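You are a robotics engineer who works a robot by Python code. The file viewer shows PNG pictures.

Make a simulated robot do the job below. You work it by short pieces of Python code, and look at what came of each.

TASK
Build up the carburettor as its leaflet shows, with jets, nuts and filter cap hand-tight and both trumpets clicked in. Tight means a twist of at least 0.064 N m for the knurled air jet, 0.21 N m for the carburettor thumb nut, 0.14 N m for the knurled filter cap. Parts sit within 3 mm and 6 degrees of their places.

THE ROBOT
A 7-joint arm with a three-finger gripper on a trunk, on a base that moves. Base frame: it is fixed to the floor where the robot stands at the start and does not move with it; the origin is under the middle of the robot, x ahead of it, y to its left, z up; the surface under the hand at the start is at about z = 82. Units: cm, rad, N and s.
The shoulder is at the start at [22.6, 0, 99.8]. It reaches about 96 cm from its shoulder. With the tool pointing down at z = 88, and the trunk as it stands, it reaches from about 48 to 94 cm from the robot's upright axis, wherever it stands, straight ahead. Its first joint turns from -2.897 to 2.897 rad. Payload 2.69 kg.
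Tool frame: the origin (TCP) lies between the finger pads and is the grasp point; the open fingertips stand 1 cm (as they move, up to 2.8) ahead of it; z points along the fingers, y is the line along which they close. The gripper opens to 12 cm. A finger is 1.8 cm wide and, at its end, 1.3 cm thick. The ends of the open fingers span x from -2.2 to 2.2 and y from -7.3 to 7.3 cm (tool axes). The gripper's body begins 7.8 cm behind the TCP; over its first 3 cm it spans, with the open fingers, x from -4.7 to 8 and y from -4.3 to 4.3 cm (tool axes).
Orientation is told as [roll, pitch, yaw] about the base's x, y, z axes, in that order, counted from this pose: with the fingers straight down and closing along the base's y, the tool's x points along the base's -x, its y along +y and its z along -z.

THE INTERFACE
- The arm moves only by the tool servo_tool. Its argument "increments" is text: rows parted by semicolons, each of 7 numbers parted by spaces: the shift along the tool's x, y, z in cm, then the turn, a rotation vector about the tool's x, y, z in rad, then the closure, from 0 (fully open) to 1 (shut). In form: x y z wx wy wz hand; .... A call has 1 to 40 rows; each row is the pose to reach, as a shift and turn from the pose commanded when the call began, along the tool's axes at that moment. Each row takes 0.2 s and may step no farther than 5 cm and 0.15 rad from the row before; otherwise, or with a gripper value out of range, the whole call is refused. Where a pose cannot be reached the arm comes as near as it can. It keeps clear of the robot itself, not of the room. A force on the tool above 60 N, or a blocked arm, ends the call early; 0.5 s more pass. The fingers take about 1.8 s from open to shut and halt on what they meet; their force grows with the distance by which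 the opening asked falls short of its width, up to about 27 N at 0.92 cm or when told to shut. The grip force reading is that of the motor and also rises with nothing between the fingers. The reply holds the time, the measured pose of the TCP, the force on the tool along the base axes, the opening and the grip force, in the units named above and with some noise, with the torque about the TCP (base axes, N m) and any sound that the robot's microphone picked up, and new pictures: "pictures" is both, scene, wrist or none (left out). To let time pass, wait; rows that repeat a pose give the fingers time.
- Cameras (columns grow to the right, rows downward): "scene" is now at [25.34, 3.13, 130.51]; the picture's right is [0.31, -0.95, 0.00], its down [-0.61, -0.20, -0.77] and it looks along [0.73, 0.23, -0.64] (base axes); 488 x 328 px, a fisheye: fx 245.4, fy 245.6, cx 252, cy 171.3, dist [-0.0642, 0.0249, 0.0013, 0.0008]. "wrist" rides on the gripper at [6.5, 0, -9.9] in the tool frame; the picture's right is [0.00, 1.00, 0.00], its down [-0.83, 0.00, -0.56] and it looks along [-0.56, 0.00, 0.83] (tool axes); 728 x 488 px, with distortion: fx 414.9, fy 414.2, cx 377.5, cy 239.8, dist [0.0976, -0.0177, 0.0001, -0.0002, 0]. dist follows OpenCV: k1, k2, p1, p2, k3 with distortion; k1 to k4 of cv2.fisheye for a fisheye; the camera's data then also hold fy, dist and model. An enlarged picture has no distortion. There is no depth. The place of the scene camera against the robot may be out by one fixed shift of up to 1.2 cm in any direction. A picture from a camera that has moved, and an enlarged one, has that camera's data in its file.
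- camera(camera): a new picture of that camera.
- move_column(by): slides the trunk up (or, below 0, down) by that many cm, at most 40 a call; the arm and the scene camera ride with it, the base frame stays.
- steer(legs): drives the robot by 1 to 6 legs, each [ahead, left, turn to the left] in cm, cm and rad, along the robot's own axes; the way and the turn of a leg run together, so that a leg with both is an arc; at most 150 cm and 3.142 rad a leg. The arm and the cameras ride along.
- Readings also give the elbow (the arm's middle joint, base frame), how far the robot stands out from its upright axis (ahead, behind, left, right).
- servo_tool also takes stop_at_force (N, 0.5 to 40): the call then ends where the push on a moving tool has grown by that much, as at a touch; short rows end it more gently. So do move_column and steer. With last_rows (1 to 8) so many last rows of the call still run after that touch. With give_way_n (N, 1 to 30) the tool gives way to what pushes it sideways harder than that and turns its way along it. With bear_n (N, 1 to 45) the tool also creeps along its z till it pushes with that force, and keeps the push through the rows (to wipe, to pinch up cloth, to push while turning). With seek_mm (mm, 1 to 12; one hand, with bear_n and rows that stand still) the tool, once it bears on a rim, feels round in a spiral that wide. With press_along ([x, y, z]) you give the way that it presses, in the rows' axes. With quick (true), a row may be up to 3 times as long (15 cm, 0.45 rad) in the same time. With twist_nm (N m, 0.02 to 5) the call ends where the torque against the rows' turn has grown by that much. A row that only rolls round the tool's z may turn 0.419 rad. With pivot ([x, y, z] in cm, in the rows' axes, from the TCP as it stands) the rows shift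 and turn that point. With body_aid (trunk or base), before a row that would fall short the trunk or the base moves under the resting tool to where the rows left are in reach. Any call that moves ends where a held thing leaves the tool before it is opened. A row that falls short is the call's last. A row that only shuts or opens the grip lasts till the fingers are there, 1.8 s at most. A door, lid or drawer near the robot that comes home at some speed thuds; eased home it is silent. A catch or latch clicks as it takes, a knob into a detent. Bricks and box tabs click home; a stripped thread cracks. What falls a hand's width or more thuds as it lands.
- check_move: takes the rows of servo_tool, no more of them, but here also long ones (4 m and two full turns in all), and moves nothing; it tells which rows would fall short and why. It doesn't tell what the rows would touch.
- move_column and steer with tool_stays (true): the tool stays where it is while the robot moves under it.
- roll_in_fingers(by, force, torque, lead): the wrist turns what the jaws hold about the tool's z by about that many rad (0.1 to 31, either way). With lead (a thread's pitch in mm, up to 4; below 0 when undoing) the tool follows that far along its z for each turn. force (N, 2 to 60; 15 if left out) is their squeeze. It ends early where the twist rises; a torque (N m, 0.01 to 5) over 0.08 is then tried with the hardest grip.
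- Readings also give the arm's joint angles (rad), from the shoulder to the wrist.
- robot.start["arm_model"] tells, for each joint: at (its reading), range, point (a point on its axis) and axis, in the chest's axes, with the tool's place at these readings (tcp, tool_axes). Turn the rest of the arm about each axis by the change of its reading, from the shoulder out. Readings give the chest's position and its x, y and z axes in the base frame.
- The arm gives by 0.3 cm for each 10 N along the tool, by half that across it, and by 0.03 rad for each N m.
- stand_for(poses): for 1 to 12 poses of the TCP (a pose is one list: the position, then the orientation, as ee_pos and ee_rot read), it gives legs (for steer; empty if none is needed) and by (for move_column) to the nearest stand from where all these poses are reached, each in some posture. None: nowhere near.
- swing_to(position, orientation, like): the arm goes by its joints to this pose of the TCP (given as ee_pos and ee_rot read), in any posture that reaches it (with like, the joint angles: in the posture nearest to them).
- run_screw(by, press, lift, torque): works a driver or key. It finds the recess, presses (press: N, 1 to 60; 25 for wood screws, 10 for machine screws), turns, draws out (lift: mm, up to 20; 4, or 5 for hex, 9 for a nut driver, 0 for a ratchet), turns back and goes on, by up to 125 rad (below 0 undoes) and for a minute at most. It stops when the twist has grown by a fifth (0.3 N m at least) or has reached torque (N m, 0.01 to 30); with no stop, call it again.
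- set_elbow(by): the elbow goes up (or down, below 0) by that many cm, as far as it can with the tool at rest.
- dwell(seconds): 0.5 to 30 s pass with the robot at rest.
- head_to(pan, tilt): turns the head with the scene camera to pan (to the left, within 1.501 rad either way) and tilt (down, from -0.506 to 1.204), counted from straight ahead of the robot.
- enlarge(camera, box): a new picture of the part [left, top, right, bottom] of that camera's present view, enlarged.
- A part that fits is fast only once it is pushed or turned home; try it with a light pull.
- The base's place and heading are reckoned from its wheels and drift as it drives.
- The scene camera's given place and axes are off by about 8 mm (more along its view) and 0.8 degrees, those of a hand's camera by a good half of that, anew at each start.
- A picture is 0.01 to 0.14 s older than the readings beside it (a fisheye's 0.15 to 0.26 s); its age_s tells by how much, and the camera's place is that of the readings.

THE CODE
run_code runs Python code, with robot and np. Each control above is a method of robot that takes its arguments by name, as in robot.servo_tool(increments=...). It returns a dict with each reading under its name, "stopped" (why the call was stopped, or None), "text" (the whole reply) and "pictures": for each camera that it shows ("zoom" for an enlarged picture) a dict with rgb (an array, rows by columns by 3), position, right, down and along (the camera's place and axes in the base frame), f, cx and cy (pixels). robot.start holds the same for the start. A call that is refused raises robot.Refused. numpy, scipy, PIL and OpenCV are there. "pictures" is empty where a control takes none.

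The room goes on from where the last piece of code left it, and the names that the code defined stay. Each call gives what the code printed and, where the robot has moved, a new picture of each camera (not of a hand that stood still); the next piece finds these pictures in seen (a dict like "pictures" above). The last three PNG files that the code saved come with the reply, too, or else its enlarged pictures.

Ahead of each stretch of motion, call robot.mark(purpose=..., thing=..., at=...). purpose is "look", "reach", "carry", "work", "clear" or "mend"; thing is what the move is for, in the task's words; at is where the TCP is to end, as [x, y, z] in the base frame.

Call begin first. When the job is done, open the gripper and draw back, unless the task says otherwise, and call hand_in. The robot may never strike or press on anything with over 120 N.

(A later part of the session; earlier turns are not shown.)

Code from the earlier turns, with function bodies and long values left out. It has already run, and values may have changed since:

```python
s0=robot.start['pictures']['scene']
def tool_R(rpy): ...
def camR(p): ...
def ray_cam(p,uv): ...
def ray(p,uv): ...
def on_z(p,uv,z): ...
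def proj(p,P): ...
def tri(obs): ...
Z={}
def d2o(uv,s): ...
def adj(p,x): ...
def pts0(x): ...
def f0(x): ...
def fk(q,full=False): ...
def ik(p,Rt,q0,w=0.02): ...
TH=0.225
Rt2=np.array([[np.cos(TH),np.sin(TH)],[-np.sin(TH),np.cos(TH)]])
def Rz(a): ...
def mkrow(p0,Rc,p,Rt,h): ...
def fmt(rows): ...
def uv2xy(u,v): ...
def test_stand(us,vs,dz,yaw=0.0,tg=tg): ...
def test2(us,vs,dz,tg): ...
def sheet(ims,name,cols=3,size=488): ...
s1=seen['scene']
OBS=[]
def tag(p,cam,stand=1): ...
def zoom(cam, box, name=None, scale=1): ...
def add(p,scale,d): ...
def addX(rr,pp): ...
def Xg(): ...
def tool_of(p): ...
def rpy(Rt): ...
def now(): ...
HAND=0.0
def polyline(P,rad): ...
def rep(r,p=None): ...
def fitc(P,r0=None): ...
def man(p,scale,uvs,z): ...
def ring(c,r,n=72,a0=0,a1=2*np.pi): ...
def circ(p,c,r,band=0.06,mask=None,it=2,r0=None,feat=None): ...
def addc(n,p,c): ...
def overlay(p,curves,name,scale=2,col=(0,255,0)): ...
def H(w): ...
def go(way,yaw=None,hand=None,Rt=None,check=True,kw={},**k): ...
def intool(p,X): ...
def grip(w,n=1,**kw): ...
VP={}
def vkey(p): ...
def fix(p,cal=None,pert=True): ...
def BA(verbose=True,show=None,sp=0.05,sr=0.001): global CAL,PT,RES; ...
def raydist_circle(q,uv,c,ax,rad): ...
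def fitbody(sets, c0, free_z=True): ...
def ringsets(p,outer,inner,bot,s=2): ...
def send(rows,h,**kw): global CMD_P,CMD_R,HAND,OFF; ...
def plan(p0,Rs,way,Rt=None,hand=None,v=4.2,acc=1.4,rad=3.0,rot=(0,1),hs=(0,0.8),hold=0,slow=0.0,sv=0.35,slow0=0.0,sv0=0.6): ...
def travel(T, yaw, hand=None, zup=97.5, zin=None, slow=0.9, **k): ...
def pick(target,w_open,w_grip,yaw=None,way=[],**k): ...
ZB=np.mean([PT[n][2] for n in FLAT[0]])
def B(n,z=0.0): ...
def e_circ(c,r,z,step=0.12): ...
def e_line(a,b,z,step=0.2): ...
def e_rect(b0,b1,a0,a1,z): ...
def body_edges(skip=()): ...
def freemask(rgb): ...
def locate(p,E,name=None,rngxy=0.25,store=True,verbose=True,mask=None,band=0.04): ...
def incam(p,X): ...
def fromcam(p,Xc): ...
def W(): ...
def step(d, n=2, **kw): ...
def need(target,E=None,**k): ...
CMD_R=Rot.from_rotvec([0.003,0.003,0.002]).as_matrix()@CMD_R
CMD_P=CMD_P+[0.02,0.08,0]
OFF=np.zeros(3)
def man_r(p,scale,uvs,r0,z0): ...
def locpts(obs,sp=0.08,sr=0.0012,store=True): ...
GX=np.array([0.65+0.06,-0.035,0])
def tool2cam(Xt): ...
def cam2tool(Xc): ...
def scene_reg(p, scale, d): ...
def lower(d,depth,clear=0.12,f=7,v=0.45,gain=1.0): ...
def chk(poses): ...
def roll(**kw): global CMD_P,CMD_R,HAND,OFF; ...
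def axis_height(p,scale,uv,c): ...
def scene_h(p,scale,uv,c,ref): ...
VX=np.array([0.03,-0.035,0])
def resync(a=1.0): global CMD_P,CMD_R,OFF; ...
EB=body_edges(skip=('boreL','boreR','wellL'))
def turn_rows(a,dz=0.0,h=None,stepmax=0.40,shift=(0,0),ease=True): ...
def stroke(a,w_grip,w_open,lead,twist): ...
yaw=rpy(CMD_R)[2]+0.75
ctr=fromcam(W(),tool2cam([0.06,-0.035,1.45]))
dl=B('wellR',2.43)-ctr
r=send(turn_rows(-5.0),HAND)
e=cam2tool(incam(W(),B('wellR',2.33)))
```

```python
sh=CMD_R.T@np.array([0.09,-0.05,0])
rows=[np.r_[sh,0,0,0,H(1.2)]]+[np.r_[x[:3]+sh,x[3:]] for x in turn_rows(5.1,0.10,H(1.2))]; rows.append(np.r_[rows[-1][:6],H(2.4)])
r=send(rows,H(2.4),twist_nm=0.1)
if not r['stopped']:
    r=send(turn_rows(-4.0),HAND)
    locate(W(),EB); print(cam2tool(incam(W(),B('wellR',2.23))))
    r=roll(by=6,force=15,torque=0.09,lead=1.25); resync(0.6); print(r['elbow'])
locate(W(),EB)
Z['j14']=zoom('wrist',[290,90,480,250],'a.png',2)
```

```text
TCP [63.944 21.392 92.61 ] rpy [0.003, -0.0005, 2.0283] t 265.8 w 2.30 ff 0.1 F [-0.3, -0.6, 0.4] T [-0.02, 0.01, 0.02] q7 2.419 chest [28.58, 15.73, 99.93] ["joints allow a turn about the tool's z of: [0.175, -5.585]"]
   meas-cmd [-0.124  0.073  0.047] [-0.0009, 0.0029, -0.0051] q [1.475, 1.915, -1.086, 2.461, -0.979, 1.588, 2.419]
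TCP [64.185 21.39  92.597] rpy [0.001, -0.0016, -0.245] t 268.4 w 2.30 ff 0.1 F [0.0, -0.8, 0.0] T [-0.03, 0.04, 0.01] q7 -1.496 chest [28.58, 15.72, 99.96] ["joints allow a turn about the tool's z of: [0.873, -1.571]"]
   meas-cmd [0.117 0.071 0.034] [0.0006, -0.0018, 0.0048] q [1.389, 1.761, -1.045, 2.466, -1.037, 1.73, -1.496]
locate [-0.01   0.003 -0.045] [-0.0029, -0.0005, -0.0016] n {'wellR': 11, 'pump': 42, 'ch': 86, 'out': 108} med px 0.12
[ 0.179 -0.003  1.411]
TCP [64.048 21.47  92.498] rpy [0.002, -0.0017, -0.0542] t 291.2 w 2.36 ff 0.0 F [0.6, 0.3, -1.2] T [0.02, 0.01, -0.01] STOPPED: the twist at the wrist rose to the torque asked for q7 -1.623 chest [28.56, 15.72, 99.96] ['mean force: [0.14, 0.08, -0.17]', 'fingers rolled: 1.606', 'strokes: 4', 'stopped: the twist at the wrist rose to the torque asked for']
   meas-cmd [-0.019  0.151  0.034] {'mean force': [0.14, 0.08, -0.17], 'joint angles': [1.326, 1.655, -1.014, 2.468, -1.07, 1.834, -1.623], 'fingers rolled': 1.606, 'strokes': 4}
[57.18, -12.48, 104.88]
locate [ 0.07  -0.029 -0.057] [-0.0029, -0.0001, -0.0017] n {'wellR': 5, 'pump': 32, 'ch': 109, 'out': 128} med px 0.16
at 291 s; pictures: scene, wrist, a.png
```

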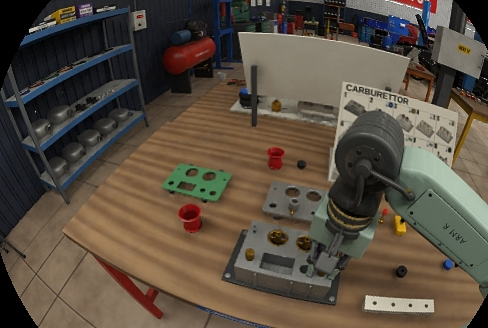

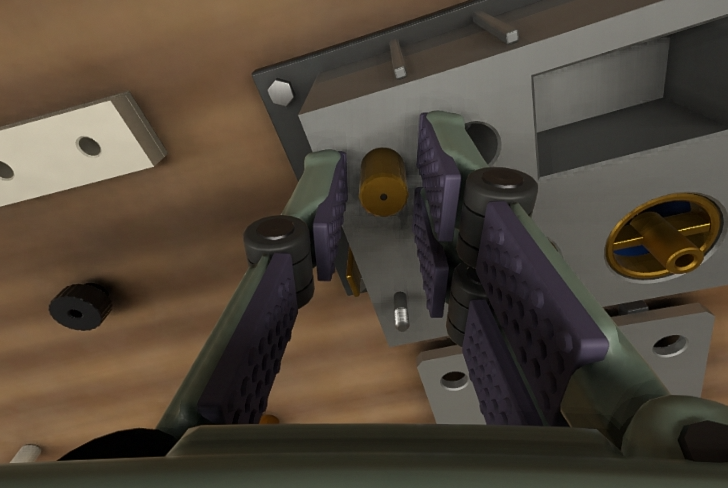

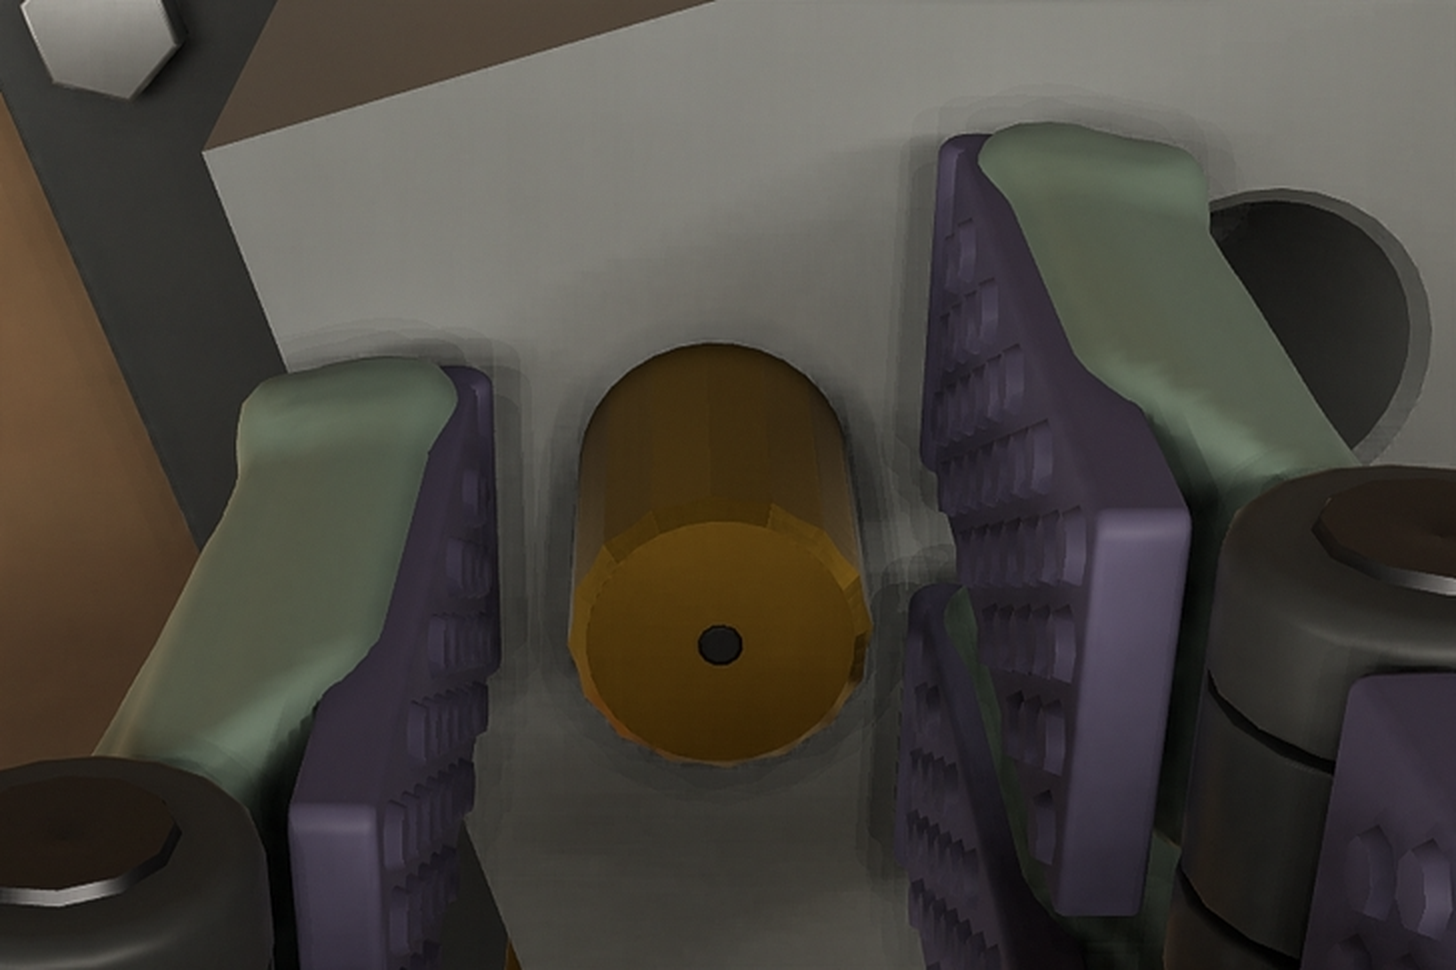

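```python
print('top',axis_height(Z['j14'],2,(720,645),B('wellR')))
f0_=fix(tag(s0,'scene',0)); f1_=fix(tag(s1,'scene',1))
for n,a,b in [('TL',(246,58.5),(342,82)),('TR',(355,65.5),(459,111)),('BL',(243,139),(328.5,182)),('BR',(355,143),(446.5,203))]:
    X,e=tri([(f0_,a),(f1_,b)]); print(n,X,Rt2@X[:2],e)
print('BL wrist',Rt2@on_z(fix(Z['w1_far']),d2o((268,452),2),82.1)[:2],'back',Rt2@on_z(fix(Z['w1_far']),d2o((342,941),2),82.1)[:2])
print('BR',Rt2@on_z(fix(Z['sa1']),d2o((627,236),2),82.1)[:2])
sp=[tri([(fix(Z['sa1']),d2o((586,284),2)),(fix(Z['w_small']),d2o((328,616),1.5))]),tri([(fix(Z['s_right']),d2o((663,200),2)),(fix(Z['w_small']),d2o((328,616),1.5))])]; print(sp)
print('spring foot',on_z(fix(Z['w_small']),d2o((339,581),1.5),82.05),on_z(fix(Z['sa1']),d2o((573,303),2),82.05))
```

```text
top (np.float64(91.16493894008352), array([0.   , 0.025]))
TL [111.337  33.22  108.31 ] [115.942   7.542] [0.16 0.16]
TR [119.984  -7.118 109.526] [115.372 -33.707] [0.08 0.08]
BL [95.787 29.218 82.9  ] [99.891  7.11 ] [0.14 0.14]
BR [102.959 -10.406  85.443] [ 98.042 -33.115] [0.28 0.28]
BL wrist [101.343   7.236] back [120.438   7.568]
BR [102.492 -35.278]
[(array([100.471,  -8.042,  83.755]), array([0.06, 0.06])), (array([99.87 , -7.941, 84.253]), array([0.12, 0.12]))]
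spring foot [100.728  -8.115  82.05 ] [101.046  -8.479  82.05 ]
at 291 s; pictures: none, as the robot has not moved
```

```python
yaw=TH-1.05; T=np.r_[100.7,-8.12,88.3]
robot.mark(purpose='reach', thing='spring', at=T.tolist())
r=travel(T,yaw,H(3.0),zup=96,zin=94.5,rad=2.5); print(r['elbow'])
Z['p1']=zoom('wrist',[290,70,480,230],'a.png',2)
```

```text
TCP [100.541  -8.01   88.203] rpy [-0.0005, -0.0009, -0.8211] t 295.2 w 2.96 ff 0.0 F [-0.5, 0.4, 0.5] T [0.02, 0.0, -0.03] q7 -2.29 chest [28.48, 15.8, 100.09] ["joints allow a turn about the tool's z of: [5.236, -0.698]"]
   meas-cmd [-0.159  0.11  -0.097] [-0.001, -0.0003, 0.0039] q [1.051, 1.754, -1.562, 0.845, -1.438, 1.7, -2.29]
[64.96, -5.75, 106.77]
at 295 s; pictures: scene, wrist, a.png
```

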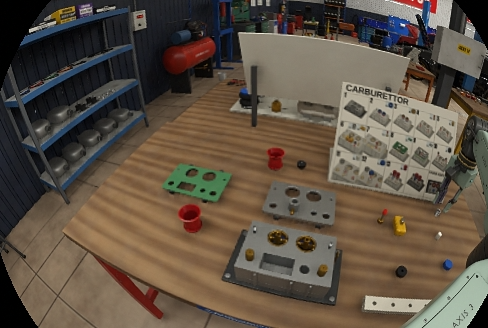

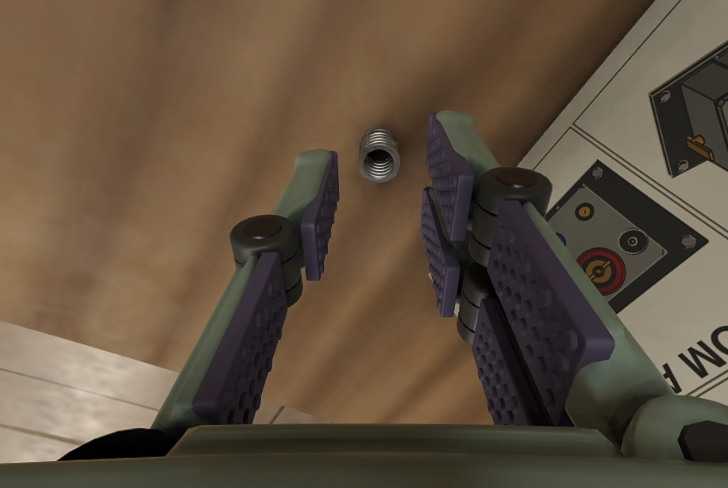

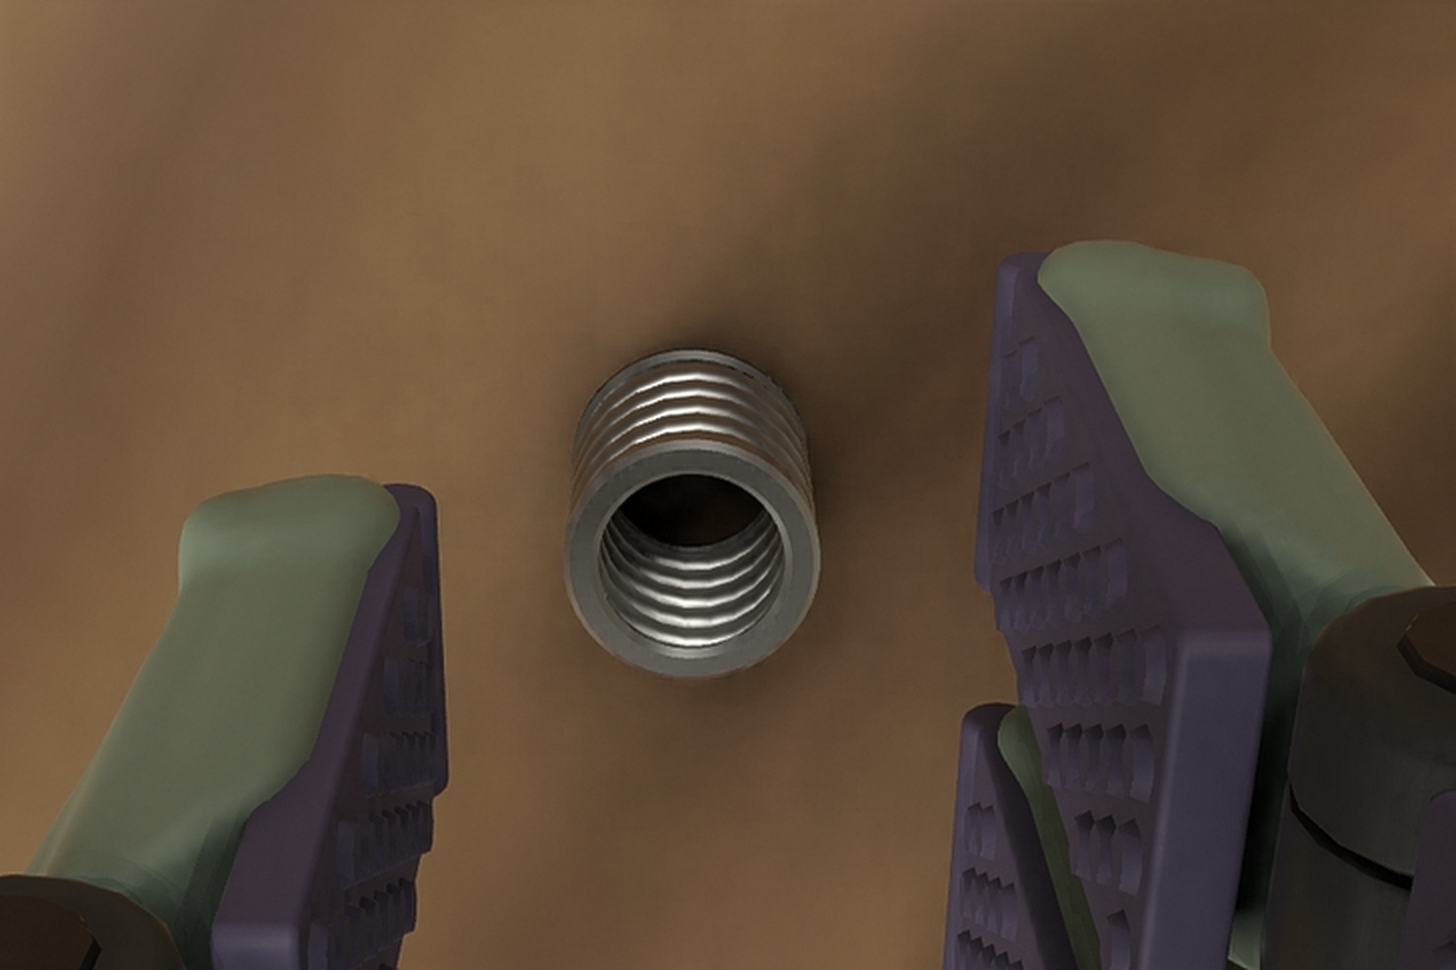

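```python
ZT=82.0
def upright(p,scale,topuv,nearbot,zb,rb=None):
    # height at which the top circle stands right over the bottom circle
    q=fix(p); out=[]
    for z in np.arange(zb+0.5,zb+5.5,0.02):
        c,rr,e=man(p,scale,topuv,z); P=on_z(q,d2o(nearbot,scale),zb); out.append((abs(np.linalg.norm(P[:2]-c[:2])-(rr if rb is None else rb))+(10 if np.linalg.norm(P[:2]-q['position'][:2])>np.linalg.norm(c[:2]-q['position'][:2]) else 0),z,c,rr))
    return min(out,key=lambda t:t[0])[2:]
w=W(); VP[vkey(w)]=np.r_[0,0,-0.5*OFF[2],0,0,0]
c,rr=upright(Z['p1'],2,[(565,560),(821,560),(693,440),(693,680)],(692,349),ZT+0.04); print(c,rr)
top=c+[0,0,0.03]; hsp=top[2]-ZT
d=top-fromcam(w,tool2cam(VX+[0.03,0,1.85])); print(d,hsp)
robot.mark(purpose='reach', thing='spring', at=(now()[0]+d).tolist())
r=pick(CMD_P+d,2.5,1.15,v=1.0)
Z['p2']=zoom('wrist',[290,90,480,250],'a.png',2)
```

```text
[100.582  -8.198  83.72 ] 0.8025026356319216
[ 0.108 -0.206 -2.651] 1.7499999999997726
TCP [100.768  -8.217  85.485] rpy [-0.0008, 0.0002, -0.8216] t 297.1 w 1.50 ff 9.2 F [0.2, -0.2, -0.7] T [0.01, 0.01, 0.01] q7 -2.283 chest [28.48, 15.79, 100.09] ['mean force: [-0.21, -0.11, 0.16]', "joints allow a turn about the tool's z of: [5.236, -0.698]"]
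   meas-cmd [-0.04   0.109 -0.164] [-0.0004, 0.0008, 0.0034] q [1.063, 1.719, -1.576, 0.867, -1.452, 1.662, -2.283]
at 297 s; pictures: scene, wrist, a.png
```

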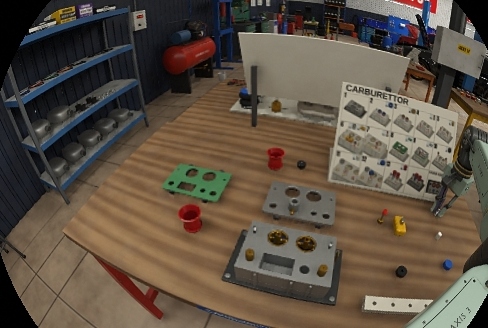

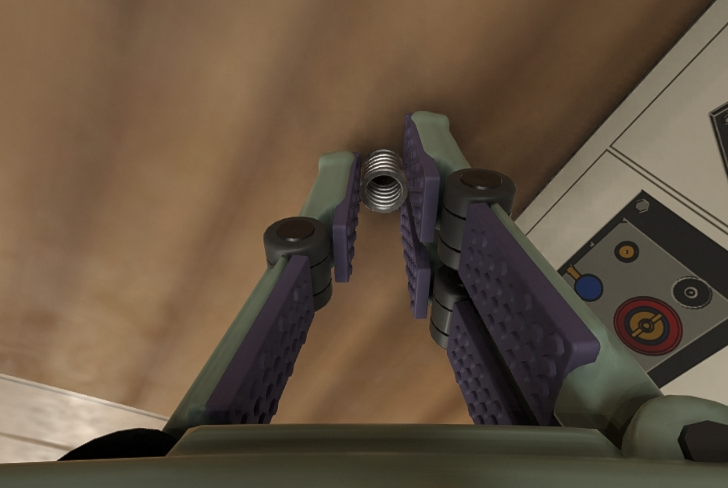

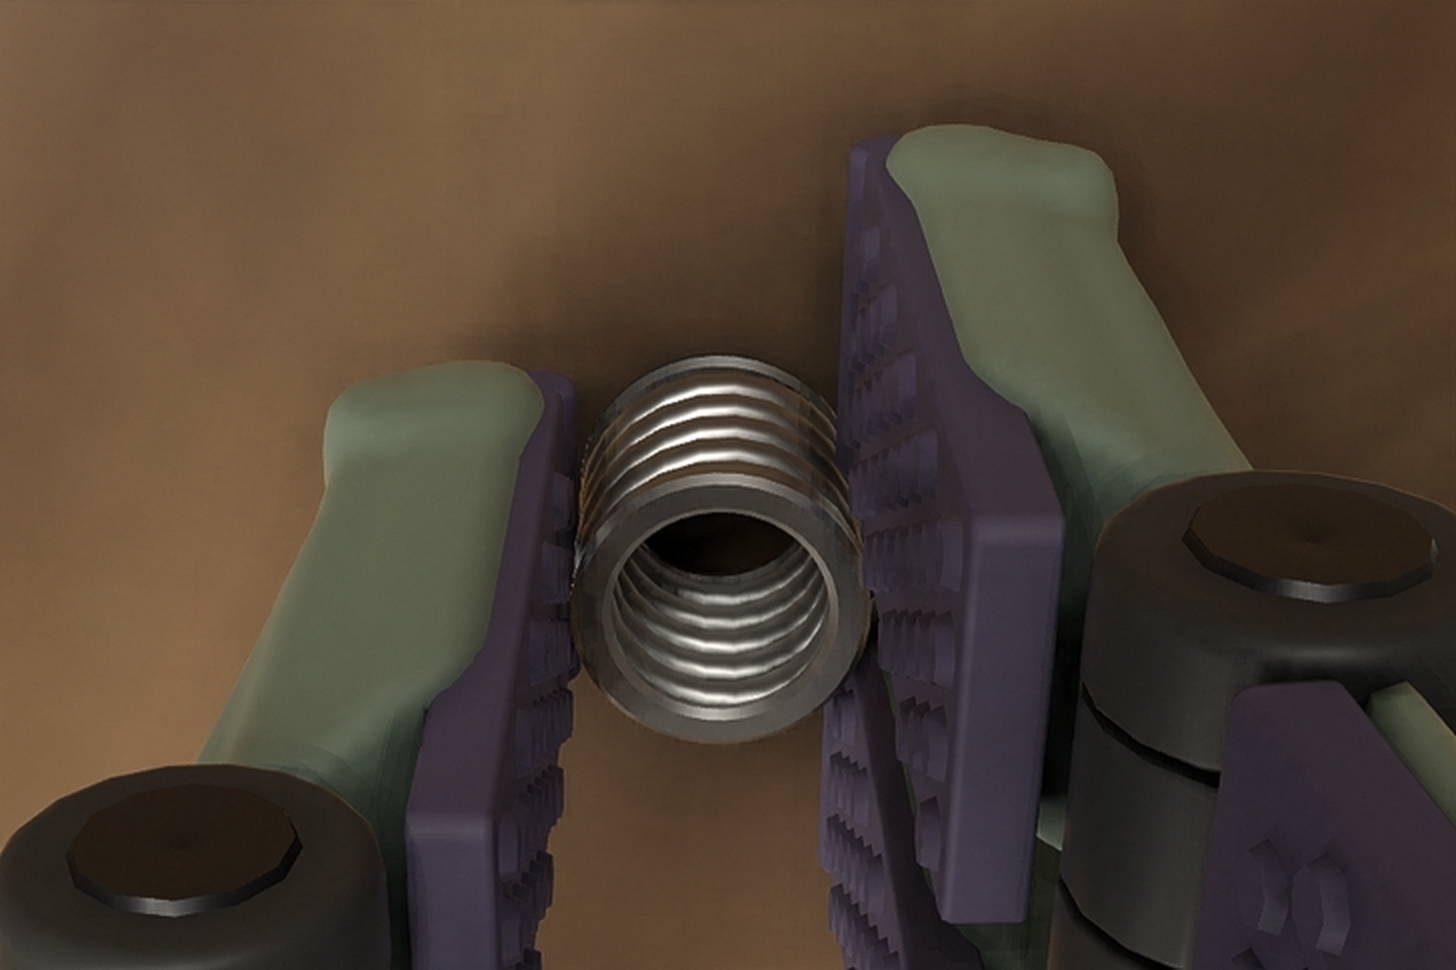

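```python
w=W(); VP[vkey(w)]=np.r_[0,0,-0.6*OFF[2],0,0,0]
c,e=man_r(Z['p2'],2,[(572,610),(870,610),(720,473),(720,744)],0.8,83.72); print(c,man(Z['p2'],2,[(572,610),(870,610),(720,473),(720,744)],83.72))
c=man(Z['p2'],2,[(572,610),(870,610),(720,473),(720,744)],(c[2]+83.72)/2)[0]
HC=incam(Z['p2'],c-[0,0,1.72]); print(cam2tool(HC))
T=B('pump',0.5)-tool_R([0,0,yaw])@cam2tool(HC)+[0,-0.08,0]
robot.mark(purpose='carry', thing='spring', at=T.tolist())
r=travel(T,yaw,zup=95,zin=98,slow0=0.3,rad=2.2)
EB=body_edges(skip=('boreL','boreR','wellL','wellR'))
d=need(B('pump'))
Z['p3']=zoom('wrist',[290,90,480,250],'a.png',2)
```

```text
[100.748  -8.16   83.823] (array([100.786,  -8.196,  83.72 ]), np.float64(0.8067782660568459), np.float64(0.004893723647824144))
[0.028 0.028 3.532]
TCP [63.254 24.389 92.936] rpy [-0.0008, 0.0017, -0.8227] t 301.5 w 1.50 ff 9.4 F [0.8, 0.7, 0.0] T [-0.01, 0.03, 0.03] q7 -0.869 chest [28.5, 15.69, 99.89] ["joints allow a turn about the tool's z of: [0.524, -2.269]"]
   meas-cmd [-0.202 -0.04  -0.013] [0.0007, 0.0017, 0.0023] q [1.337, 1.88, -1.063, 2.463, -0.984, 1.623, -0.869]
locate [ 0.048 -0.064 -0.135] [-0.0018, -0.0054, 0.001] n {'pump': 30, 'ch': 83, 'out': 101} med px 0.15
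need [ 0.08   0.202 -0.384]
at 302 s; pictures: scene, wrist, a.png
```

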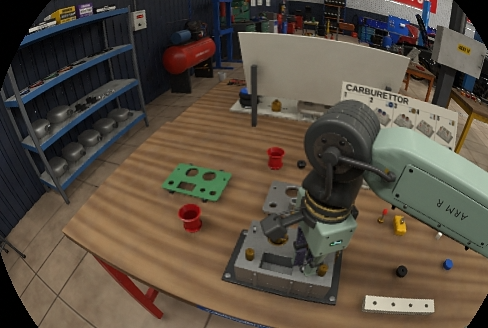

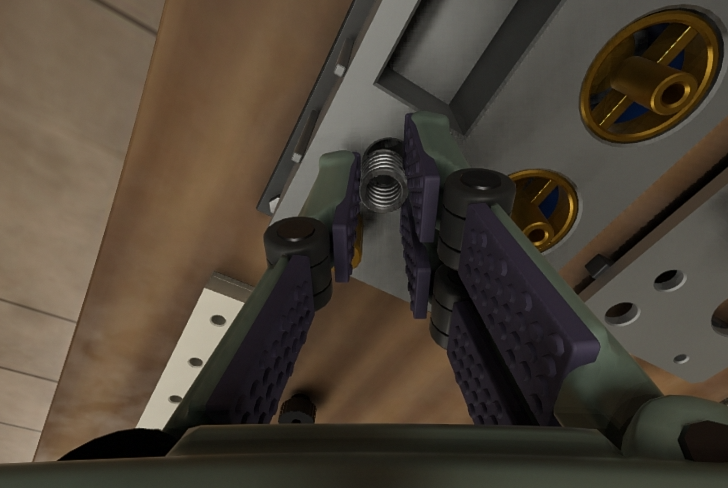

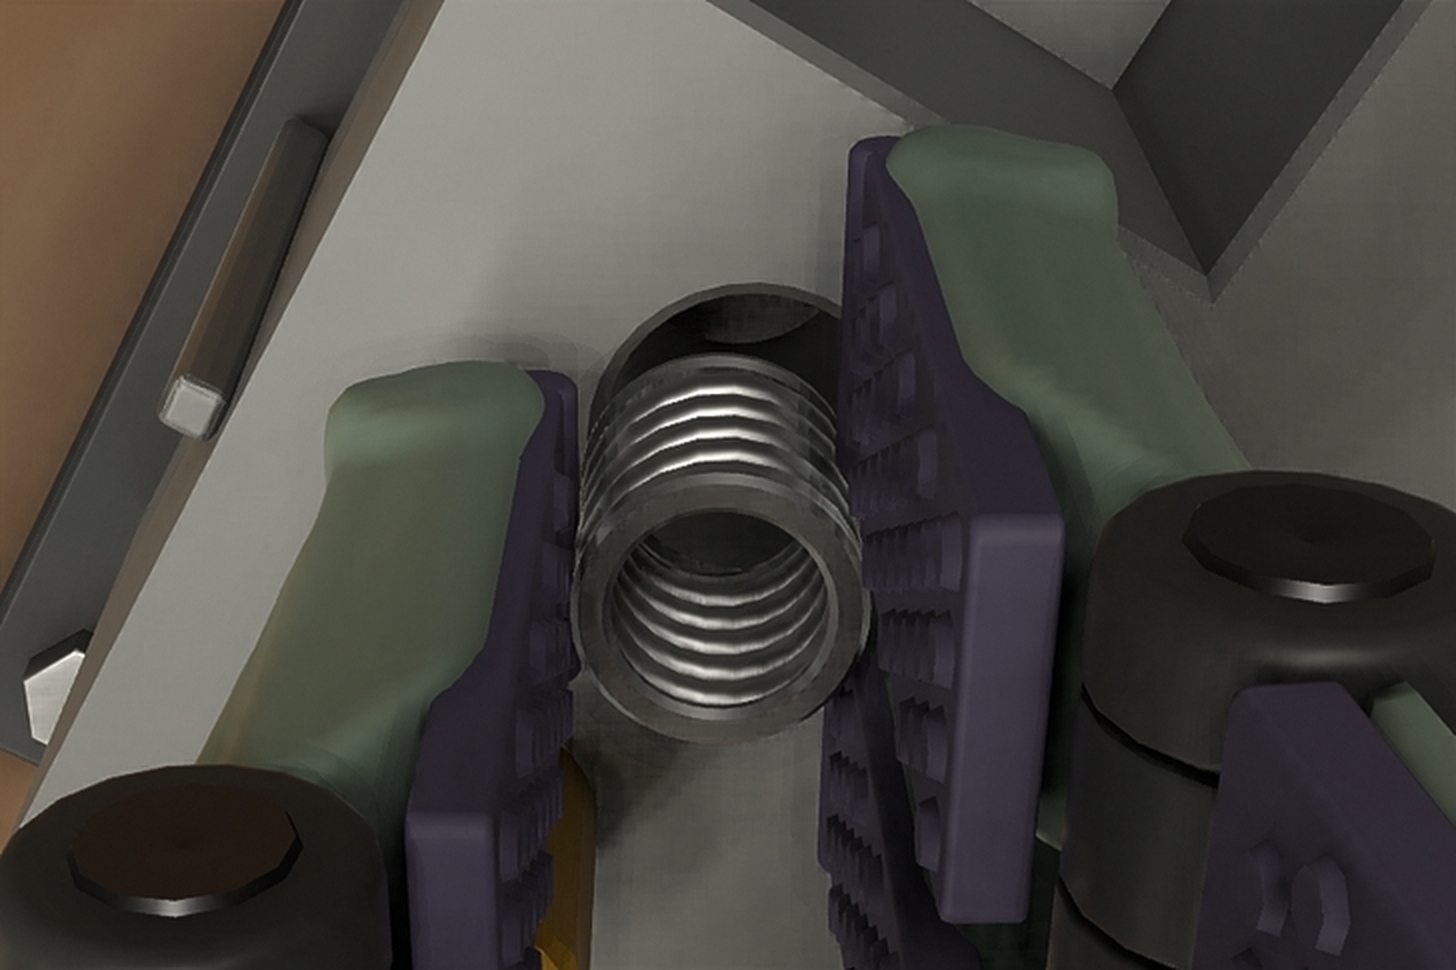

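```python
EB2=body_edges(skip=('wellL','wellR'))
x=locate(W(),EB2); print(B('pump')-fromcam(W(),HC))
P=on_z(fix(Z['p3']),d2o([(750,283),(591,420),(640,326),(690,295),(820,298)],2),ZB); print(fitc(P,0.995),B('pump'))
overlay(Z['p3'],[v[0] for v in EB2.values()]+[ring(fromcam(W(),HC),0.8)],'a.png')
Z['sp3']=zoom('scene',[285,240,335,290],'b.png',2)
```

```text
locate [ 0.072 -0.091 -0.063] [0.0003, -0.0024, 0.0035] n {'boreR': 97, 'boreL': 166, 'pump': 31, 'ch': 83, 'out': 100} med px 0.26
[ 0.087  0.189 -0.433]
(array([63.495, 24.559]), 0.995, np.float64(0.004344179127860559)) [63.457 24.549 88.917]
at 302 s; pictures: a.png, b.png
```

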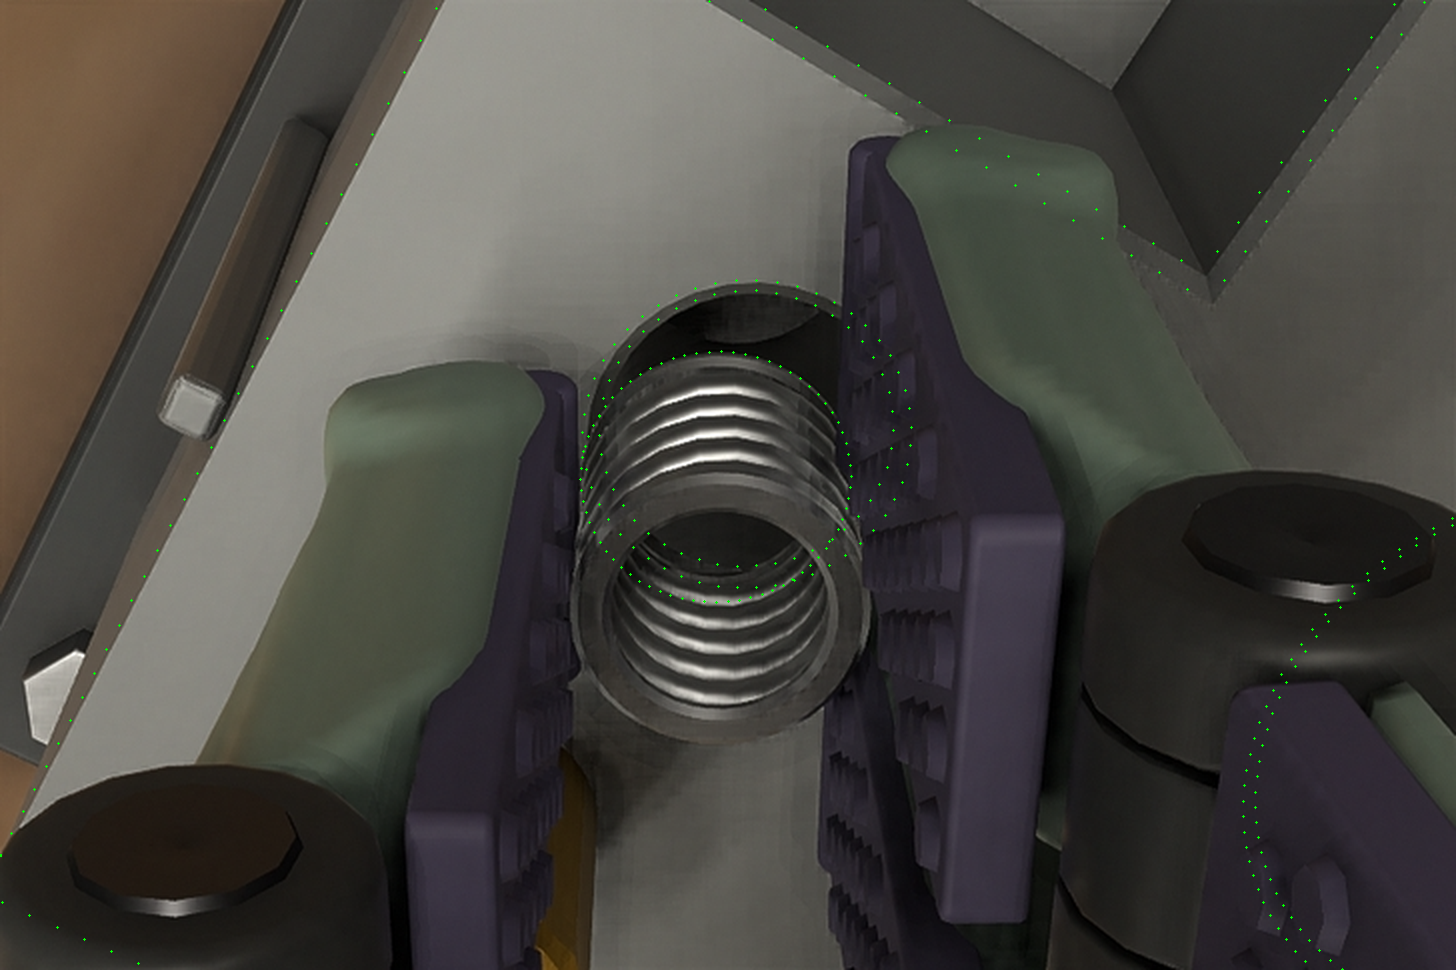

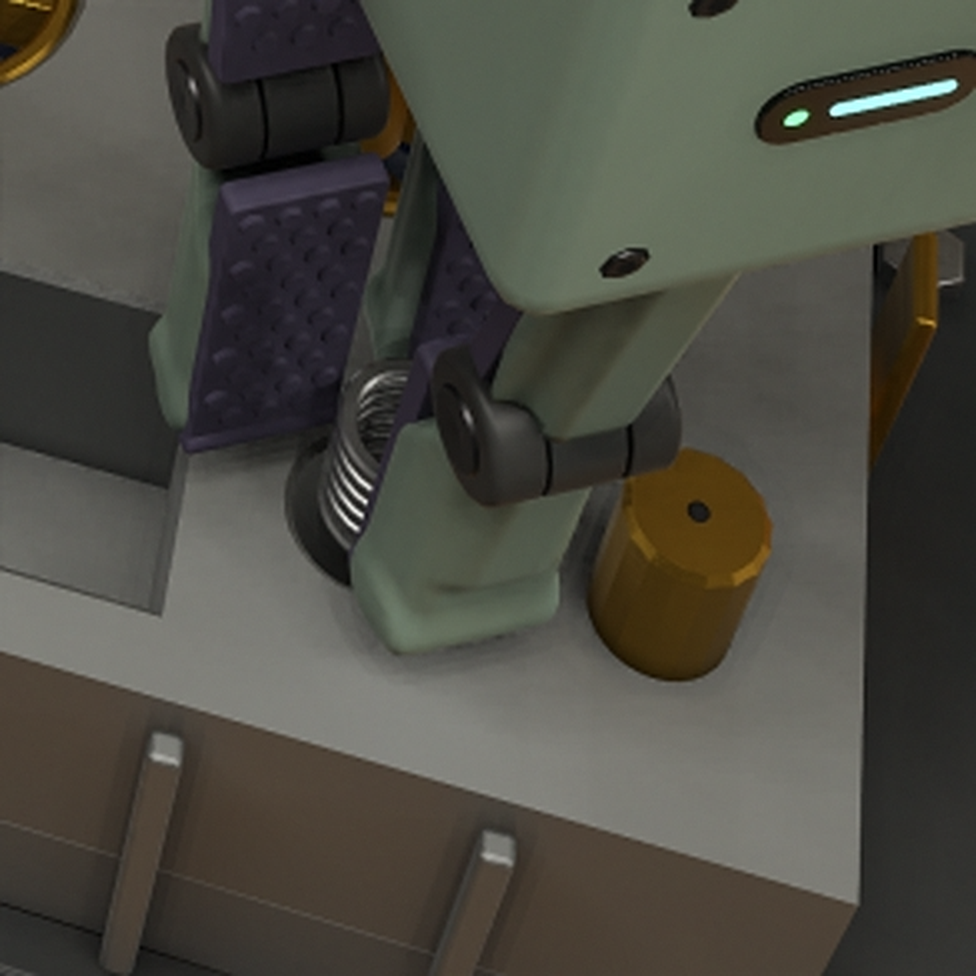

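```python
d=np.array([0.115,0.195,-0.43]); bias=np.array([0.025,0.008,0])
robot.mark(purpose='carry', thing='spring', at=(now()[0]+d-[0,0,0.55]).tolist())
r=step([d[0],d[1],-0.25],2)
d=need(B('pump')+bias,E=EB2)
if np.hypot(*d[:2])<0.12:
    r=lower(d,0.55,f=4,v=0.3,gain=0.8)
    d=need(B('pump')+bias,E=EB2)
    if not r['stopped']:
        robot.mark(purpose='clear', thing='spring', at=now()[0].tolist())
        r=grip(2.3,2)
Z['p4']=zoom('wrist',[290,90,480,250],'a.png',2)
```

```text
TCP [63.42  24.638 92.628] rpy [-0.0029, -0.0017, -0.821] t 302.3 w 1.50 ff 9.1 F [-0.3, -0.4, 0.0] T [-0.01, 0.01, 0.01] q7 -0.866 chest [28.5, 15.7, 99.89] ["joints allow a turn about the tool's z of: [0.524, -2.269]"]
   meas-cmd [-0.15   0.014 -0.071] [-0.0032, 0.0009, 0.004] q [1.326, 1.881, -1.075, 2.461, -0.993, 1.618, -0.866]
locate [ 0.124 -0.091  0.027] [0.0028, -0.0018, 0.0017] n {'boreR': 87, 'boreL': 178, 'pump': 29, 'ch': 83, 'out': 97} med px 0.25
need [-0.093 -0.064 -0.202]
TCP [63.453 24.5   91.884] rpy [-0.0011, 0.0004, -0.8221] t 303.6 w 1.50 ff 9.1 F [-0.4, 0.4, 0.1] T [-0.02, -0.01, -0.01] q7 -0.864 chest [28.51, 15.69, 99.89] ["joints allow a turn about the tool's z of: [0.524, -2.269]"]
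   meas-cmd [-0.043 -0.073 -0.063] [-0.0005, 0.0011, 0.0029] q [1.33, 1.873, -1.093, 2.475, -1.011, 1.607, -0.864]
locate [ 0.033 -0.076 -0.01 ] [0.0001, -0.0031, 0.0019] n {'boreR': 92, 'boreL': 140, 'pump': 32, 'ch': 82, 'out': 107} med px 0.27
need [-0.053  0.086  0.561]
TCP [63.439 24.535 91.909] rpy [-0.0011, -0.0004, -0.822] t 304.4 w 2.25 ff 0.0 F [-0.7, 0.5, 0.6] T [0.0, 0.01, 0.02] q7 -0.862 chest [28.5, 15.69, 99.89] ['mean force: [0.04, 0.06, -0.1]', "joints allow a turn about the tool's z of: [0.524, -2.269]"]
   meas-cmd [-0.057 -0.038 -0.038] [-0.0011, 0.0006, 0.003] q [1.33, 1.874, -1.091, 2.473, -1.011, 1.607, -0.862]
at 304 s; pictures: scene, wrist, a.png
```

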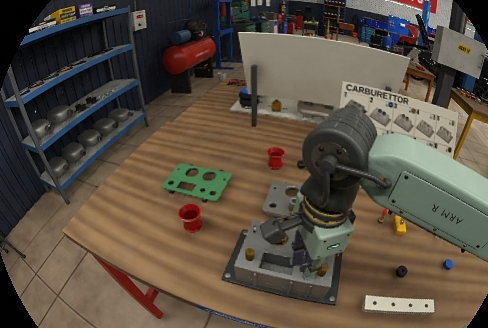

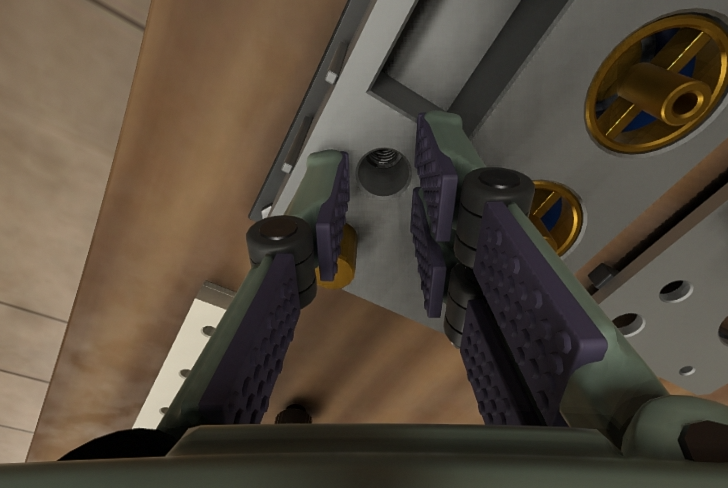

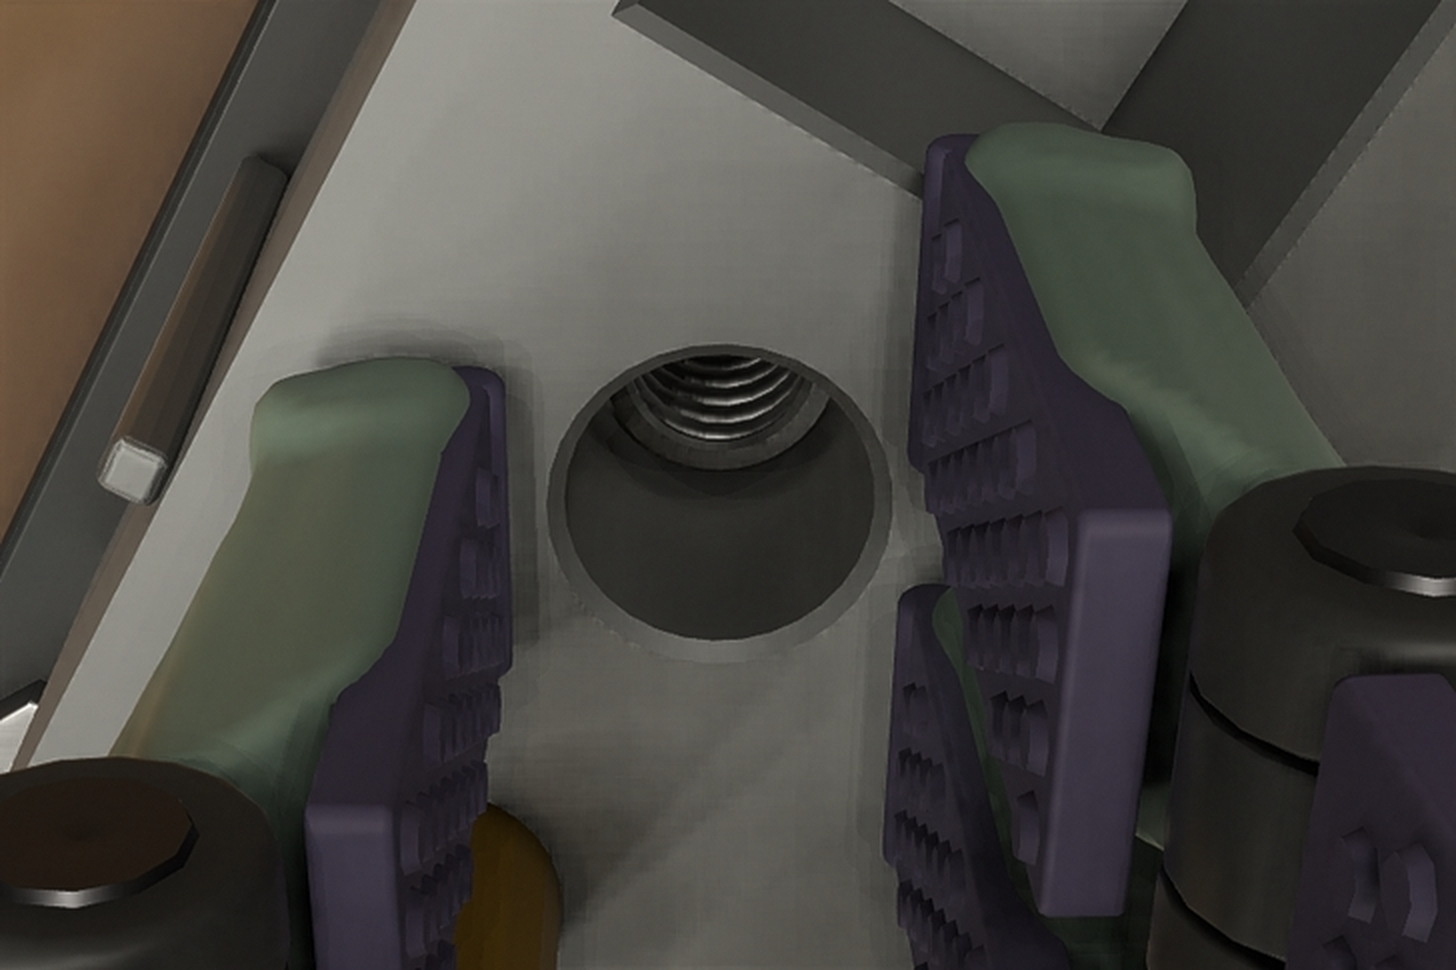

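```python
q=fix(Z['w_small']); P=on_z(q,d2o([(672,318),(719,436),(772,303),(811,415)],1.5),84.2); print(P)
a1=np.arctan2(*(P[1]-P[0])[[1,0]]); a2=np.arctan2(*(P[3]-P[2])[[1,0]]); print(a1-TH,a2-TH)
yawF=TH+0.0; Rt=tool_R([0,0,yawF]); T=np.r_[PT['floattab'][:2],89.8]-Rt@GX
robot.mark(purpose='reach', thing='float', at=T.tolist())
r=travel(T,yawF,H(2.4),zup=96,zin=95,rad=2.5,rot=(0.15,0.9)); print(r['elbow'])
Z['f1']=zoom('wrist',[260,30,520,280],'a.png',2)
```

```text
[[86.685  3.824 84.2  ]
 [91.438  5.027 84.2  ]
 [86.086  6.677 84.2  ]
 [90.531  7.778 84.2  ]]
0.022842504240615846 0.01776806505950443
TCP [89.737  5.979 89.642] rpy [-0.0022, -0.0008, 0.2293] t 308.2 w 2.25 ff 0.1 F [0.5, -0.7, -0.2] T [-0.02, 0.04, -0.01] q7 -2.77 chest [28.54, 15.74, 100.08] ["joints allow a turn about the tool's z of: [3.491, -0.175]"]
   meas-cmd [ 0.185  0.17  -0.158] [-0.0019, -0.0013, 0.0043] q [1.297, 1.751, -1.405, 1.639, -1.377, 1.721, -2.77]
[58.38, -11.4, 107.17]
at 308 s; pictures: scene, wrist, a.png
```

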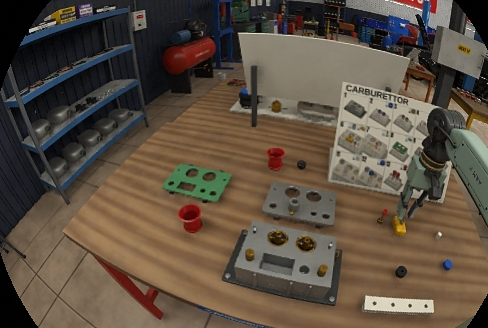

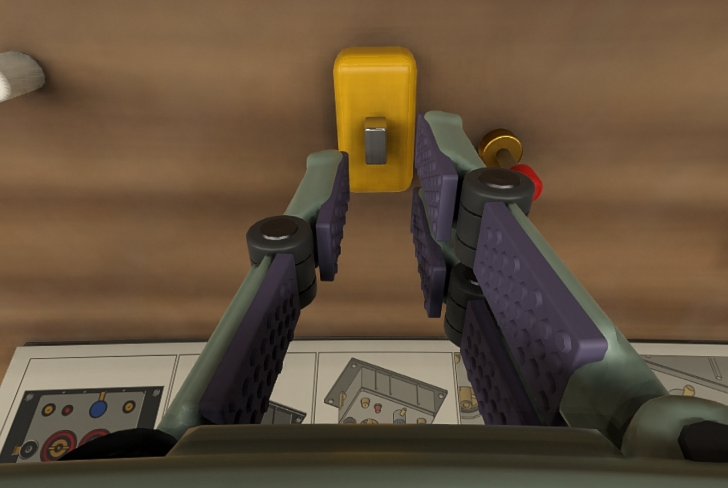

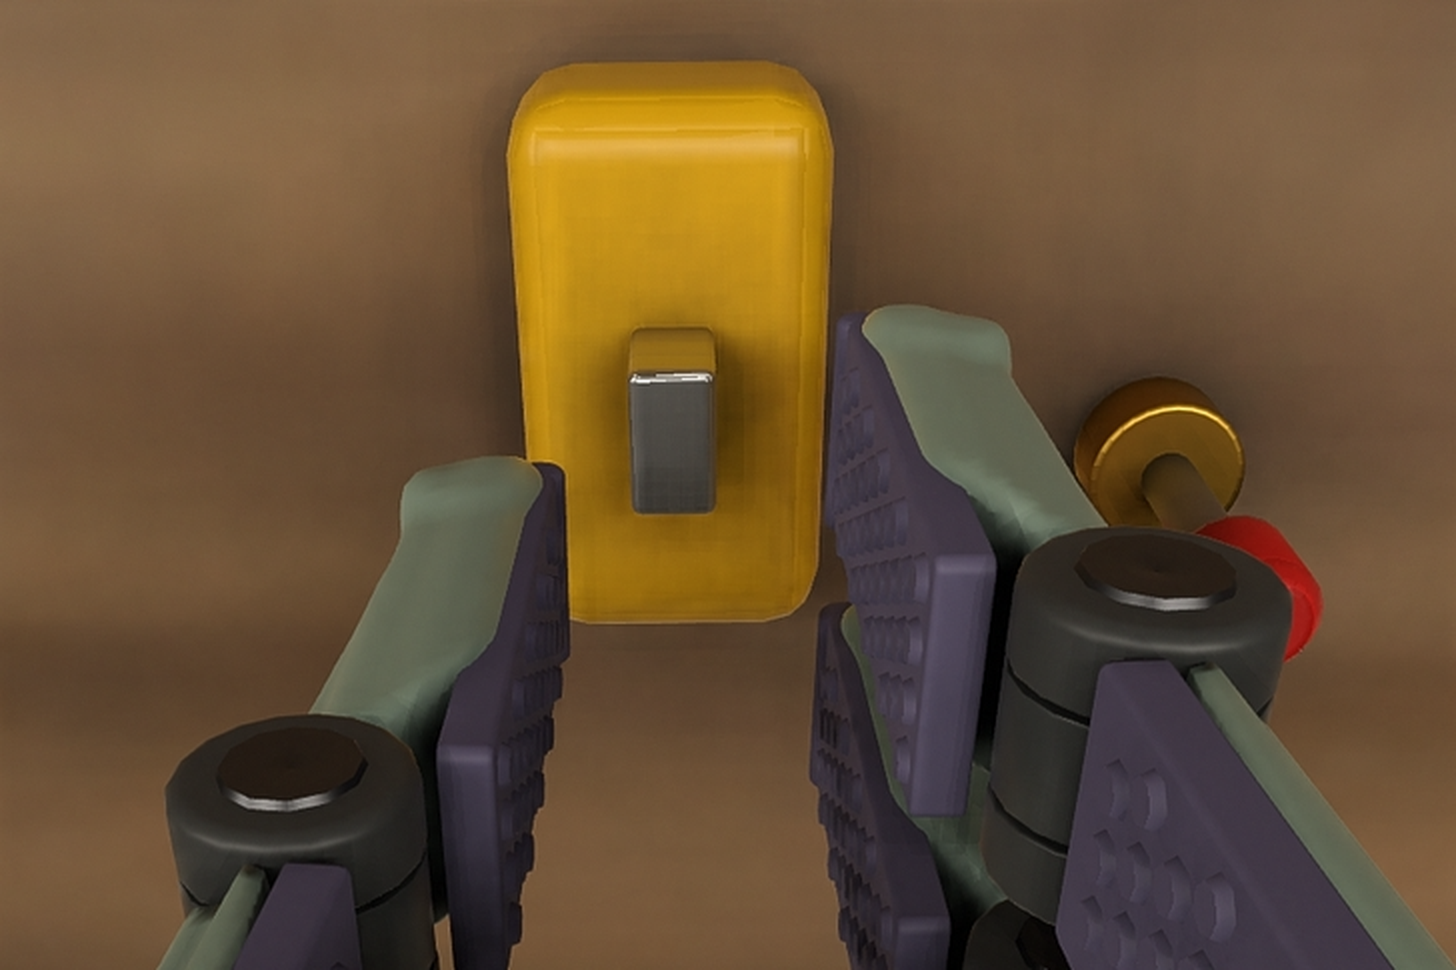

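```python
w=W(); VP[vkey(w)]=np.r_[-0.5*OFF,0,0,0]; q=fix(Z['f1'])
X,e=tri([(q,d2o((673,447),2))]+[(fix(p),uv) for m,p,uv in OBS if m=='floattab']); print(X,e)
for zt in (85.6,85.8,86.0):
    P=on_z(q,d2o([(673,378),(673,513),(630,447),(716,447)],2),zt); nb=P[0].copy()
    print(zt,'len',np.linalg.norm(P[1]-P[0]),'wid',np.linalg.norm(P[3]-P[2]),'ctr',P.mean(0),'tab foot z',axis_height(Z['f1'],2,(673,327),nb-0.03*np.array([np.cos(TH),np.sin(TH),0]))[0])
for zt in (84.0,84.2,84.4):
    P=on_z(q,d2o([(507,165),(526,460),(833,165),(821,560),(680,623)],2),zt-0.3); nb=on_z(q,d2o((680,61),2),82.3)
    Pu=P[:,:2]@Rt2.T; print(zt,'w',Pu[2,1]-Pu[0,1],'ang',(Pu[1,1]-Pu[0,1])/(Pu[1,0]-Pu[0,0]),(Pu[3,1]-Pu[2,1])/(Pu[3,0]-Pu[2,0]),'far',Pu[4,0],'near',(Rt2@nb[:2])[0],'vmid',(Pu[2,1]+Pu[0,1])/2,Rt2@X[:2])
Z['sf1']=zoom('scene',[375,200,425,250],'b.png',2)
```

```text
[88.975  5.602 85.797] [0.12 0.06 0.19 0.06]
85.6 len 1.307862289371169 wid 0.7970926962660341 ctr [89.066  5.506 85.6  ] tab foot z 84.19282510629974
85.8 len 1.2898604743460838 wid 0.7861212695396526 ctr [88.991  5.488 85.8  ] tab foot z 84.41353581484026
86.0 len 1.271858659320984 wid 0.7751498428132695 ctr [88.916  5.469 86.   ] tab foot z 84.63424652338072
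84.0 w 3.107048169373007 ang 0.024816168131913757 0.035176858149244 far 90.83437823150445 near 85.27577512926953 vmid -14.559864027687077 [ 87.982 -14.39 ]
84.2 w 3.0692273021524503 ang 0.024816168131912817 0.03517685814924301 far 90.73246733423338 near 85.27577512926953 vmid -14.560054166508216 [ 87.982 -14.39 ]
84.4 w 3.0314064349318883 ang 0.024816168131913084 0.0351768581492441 far 90.63055643696231 near 85.27577512926953 vmid -14.560244305329352 [ 87.982 -14.39 ]
at 308 s; pictures: b.png
```

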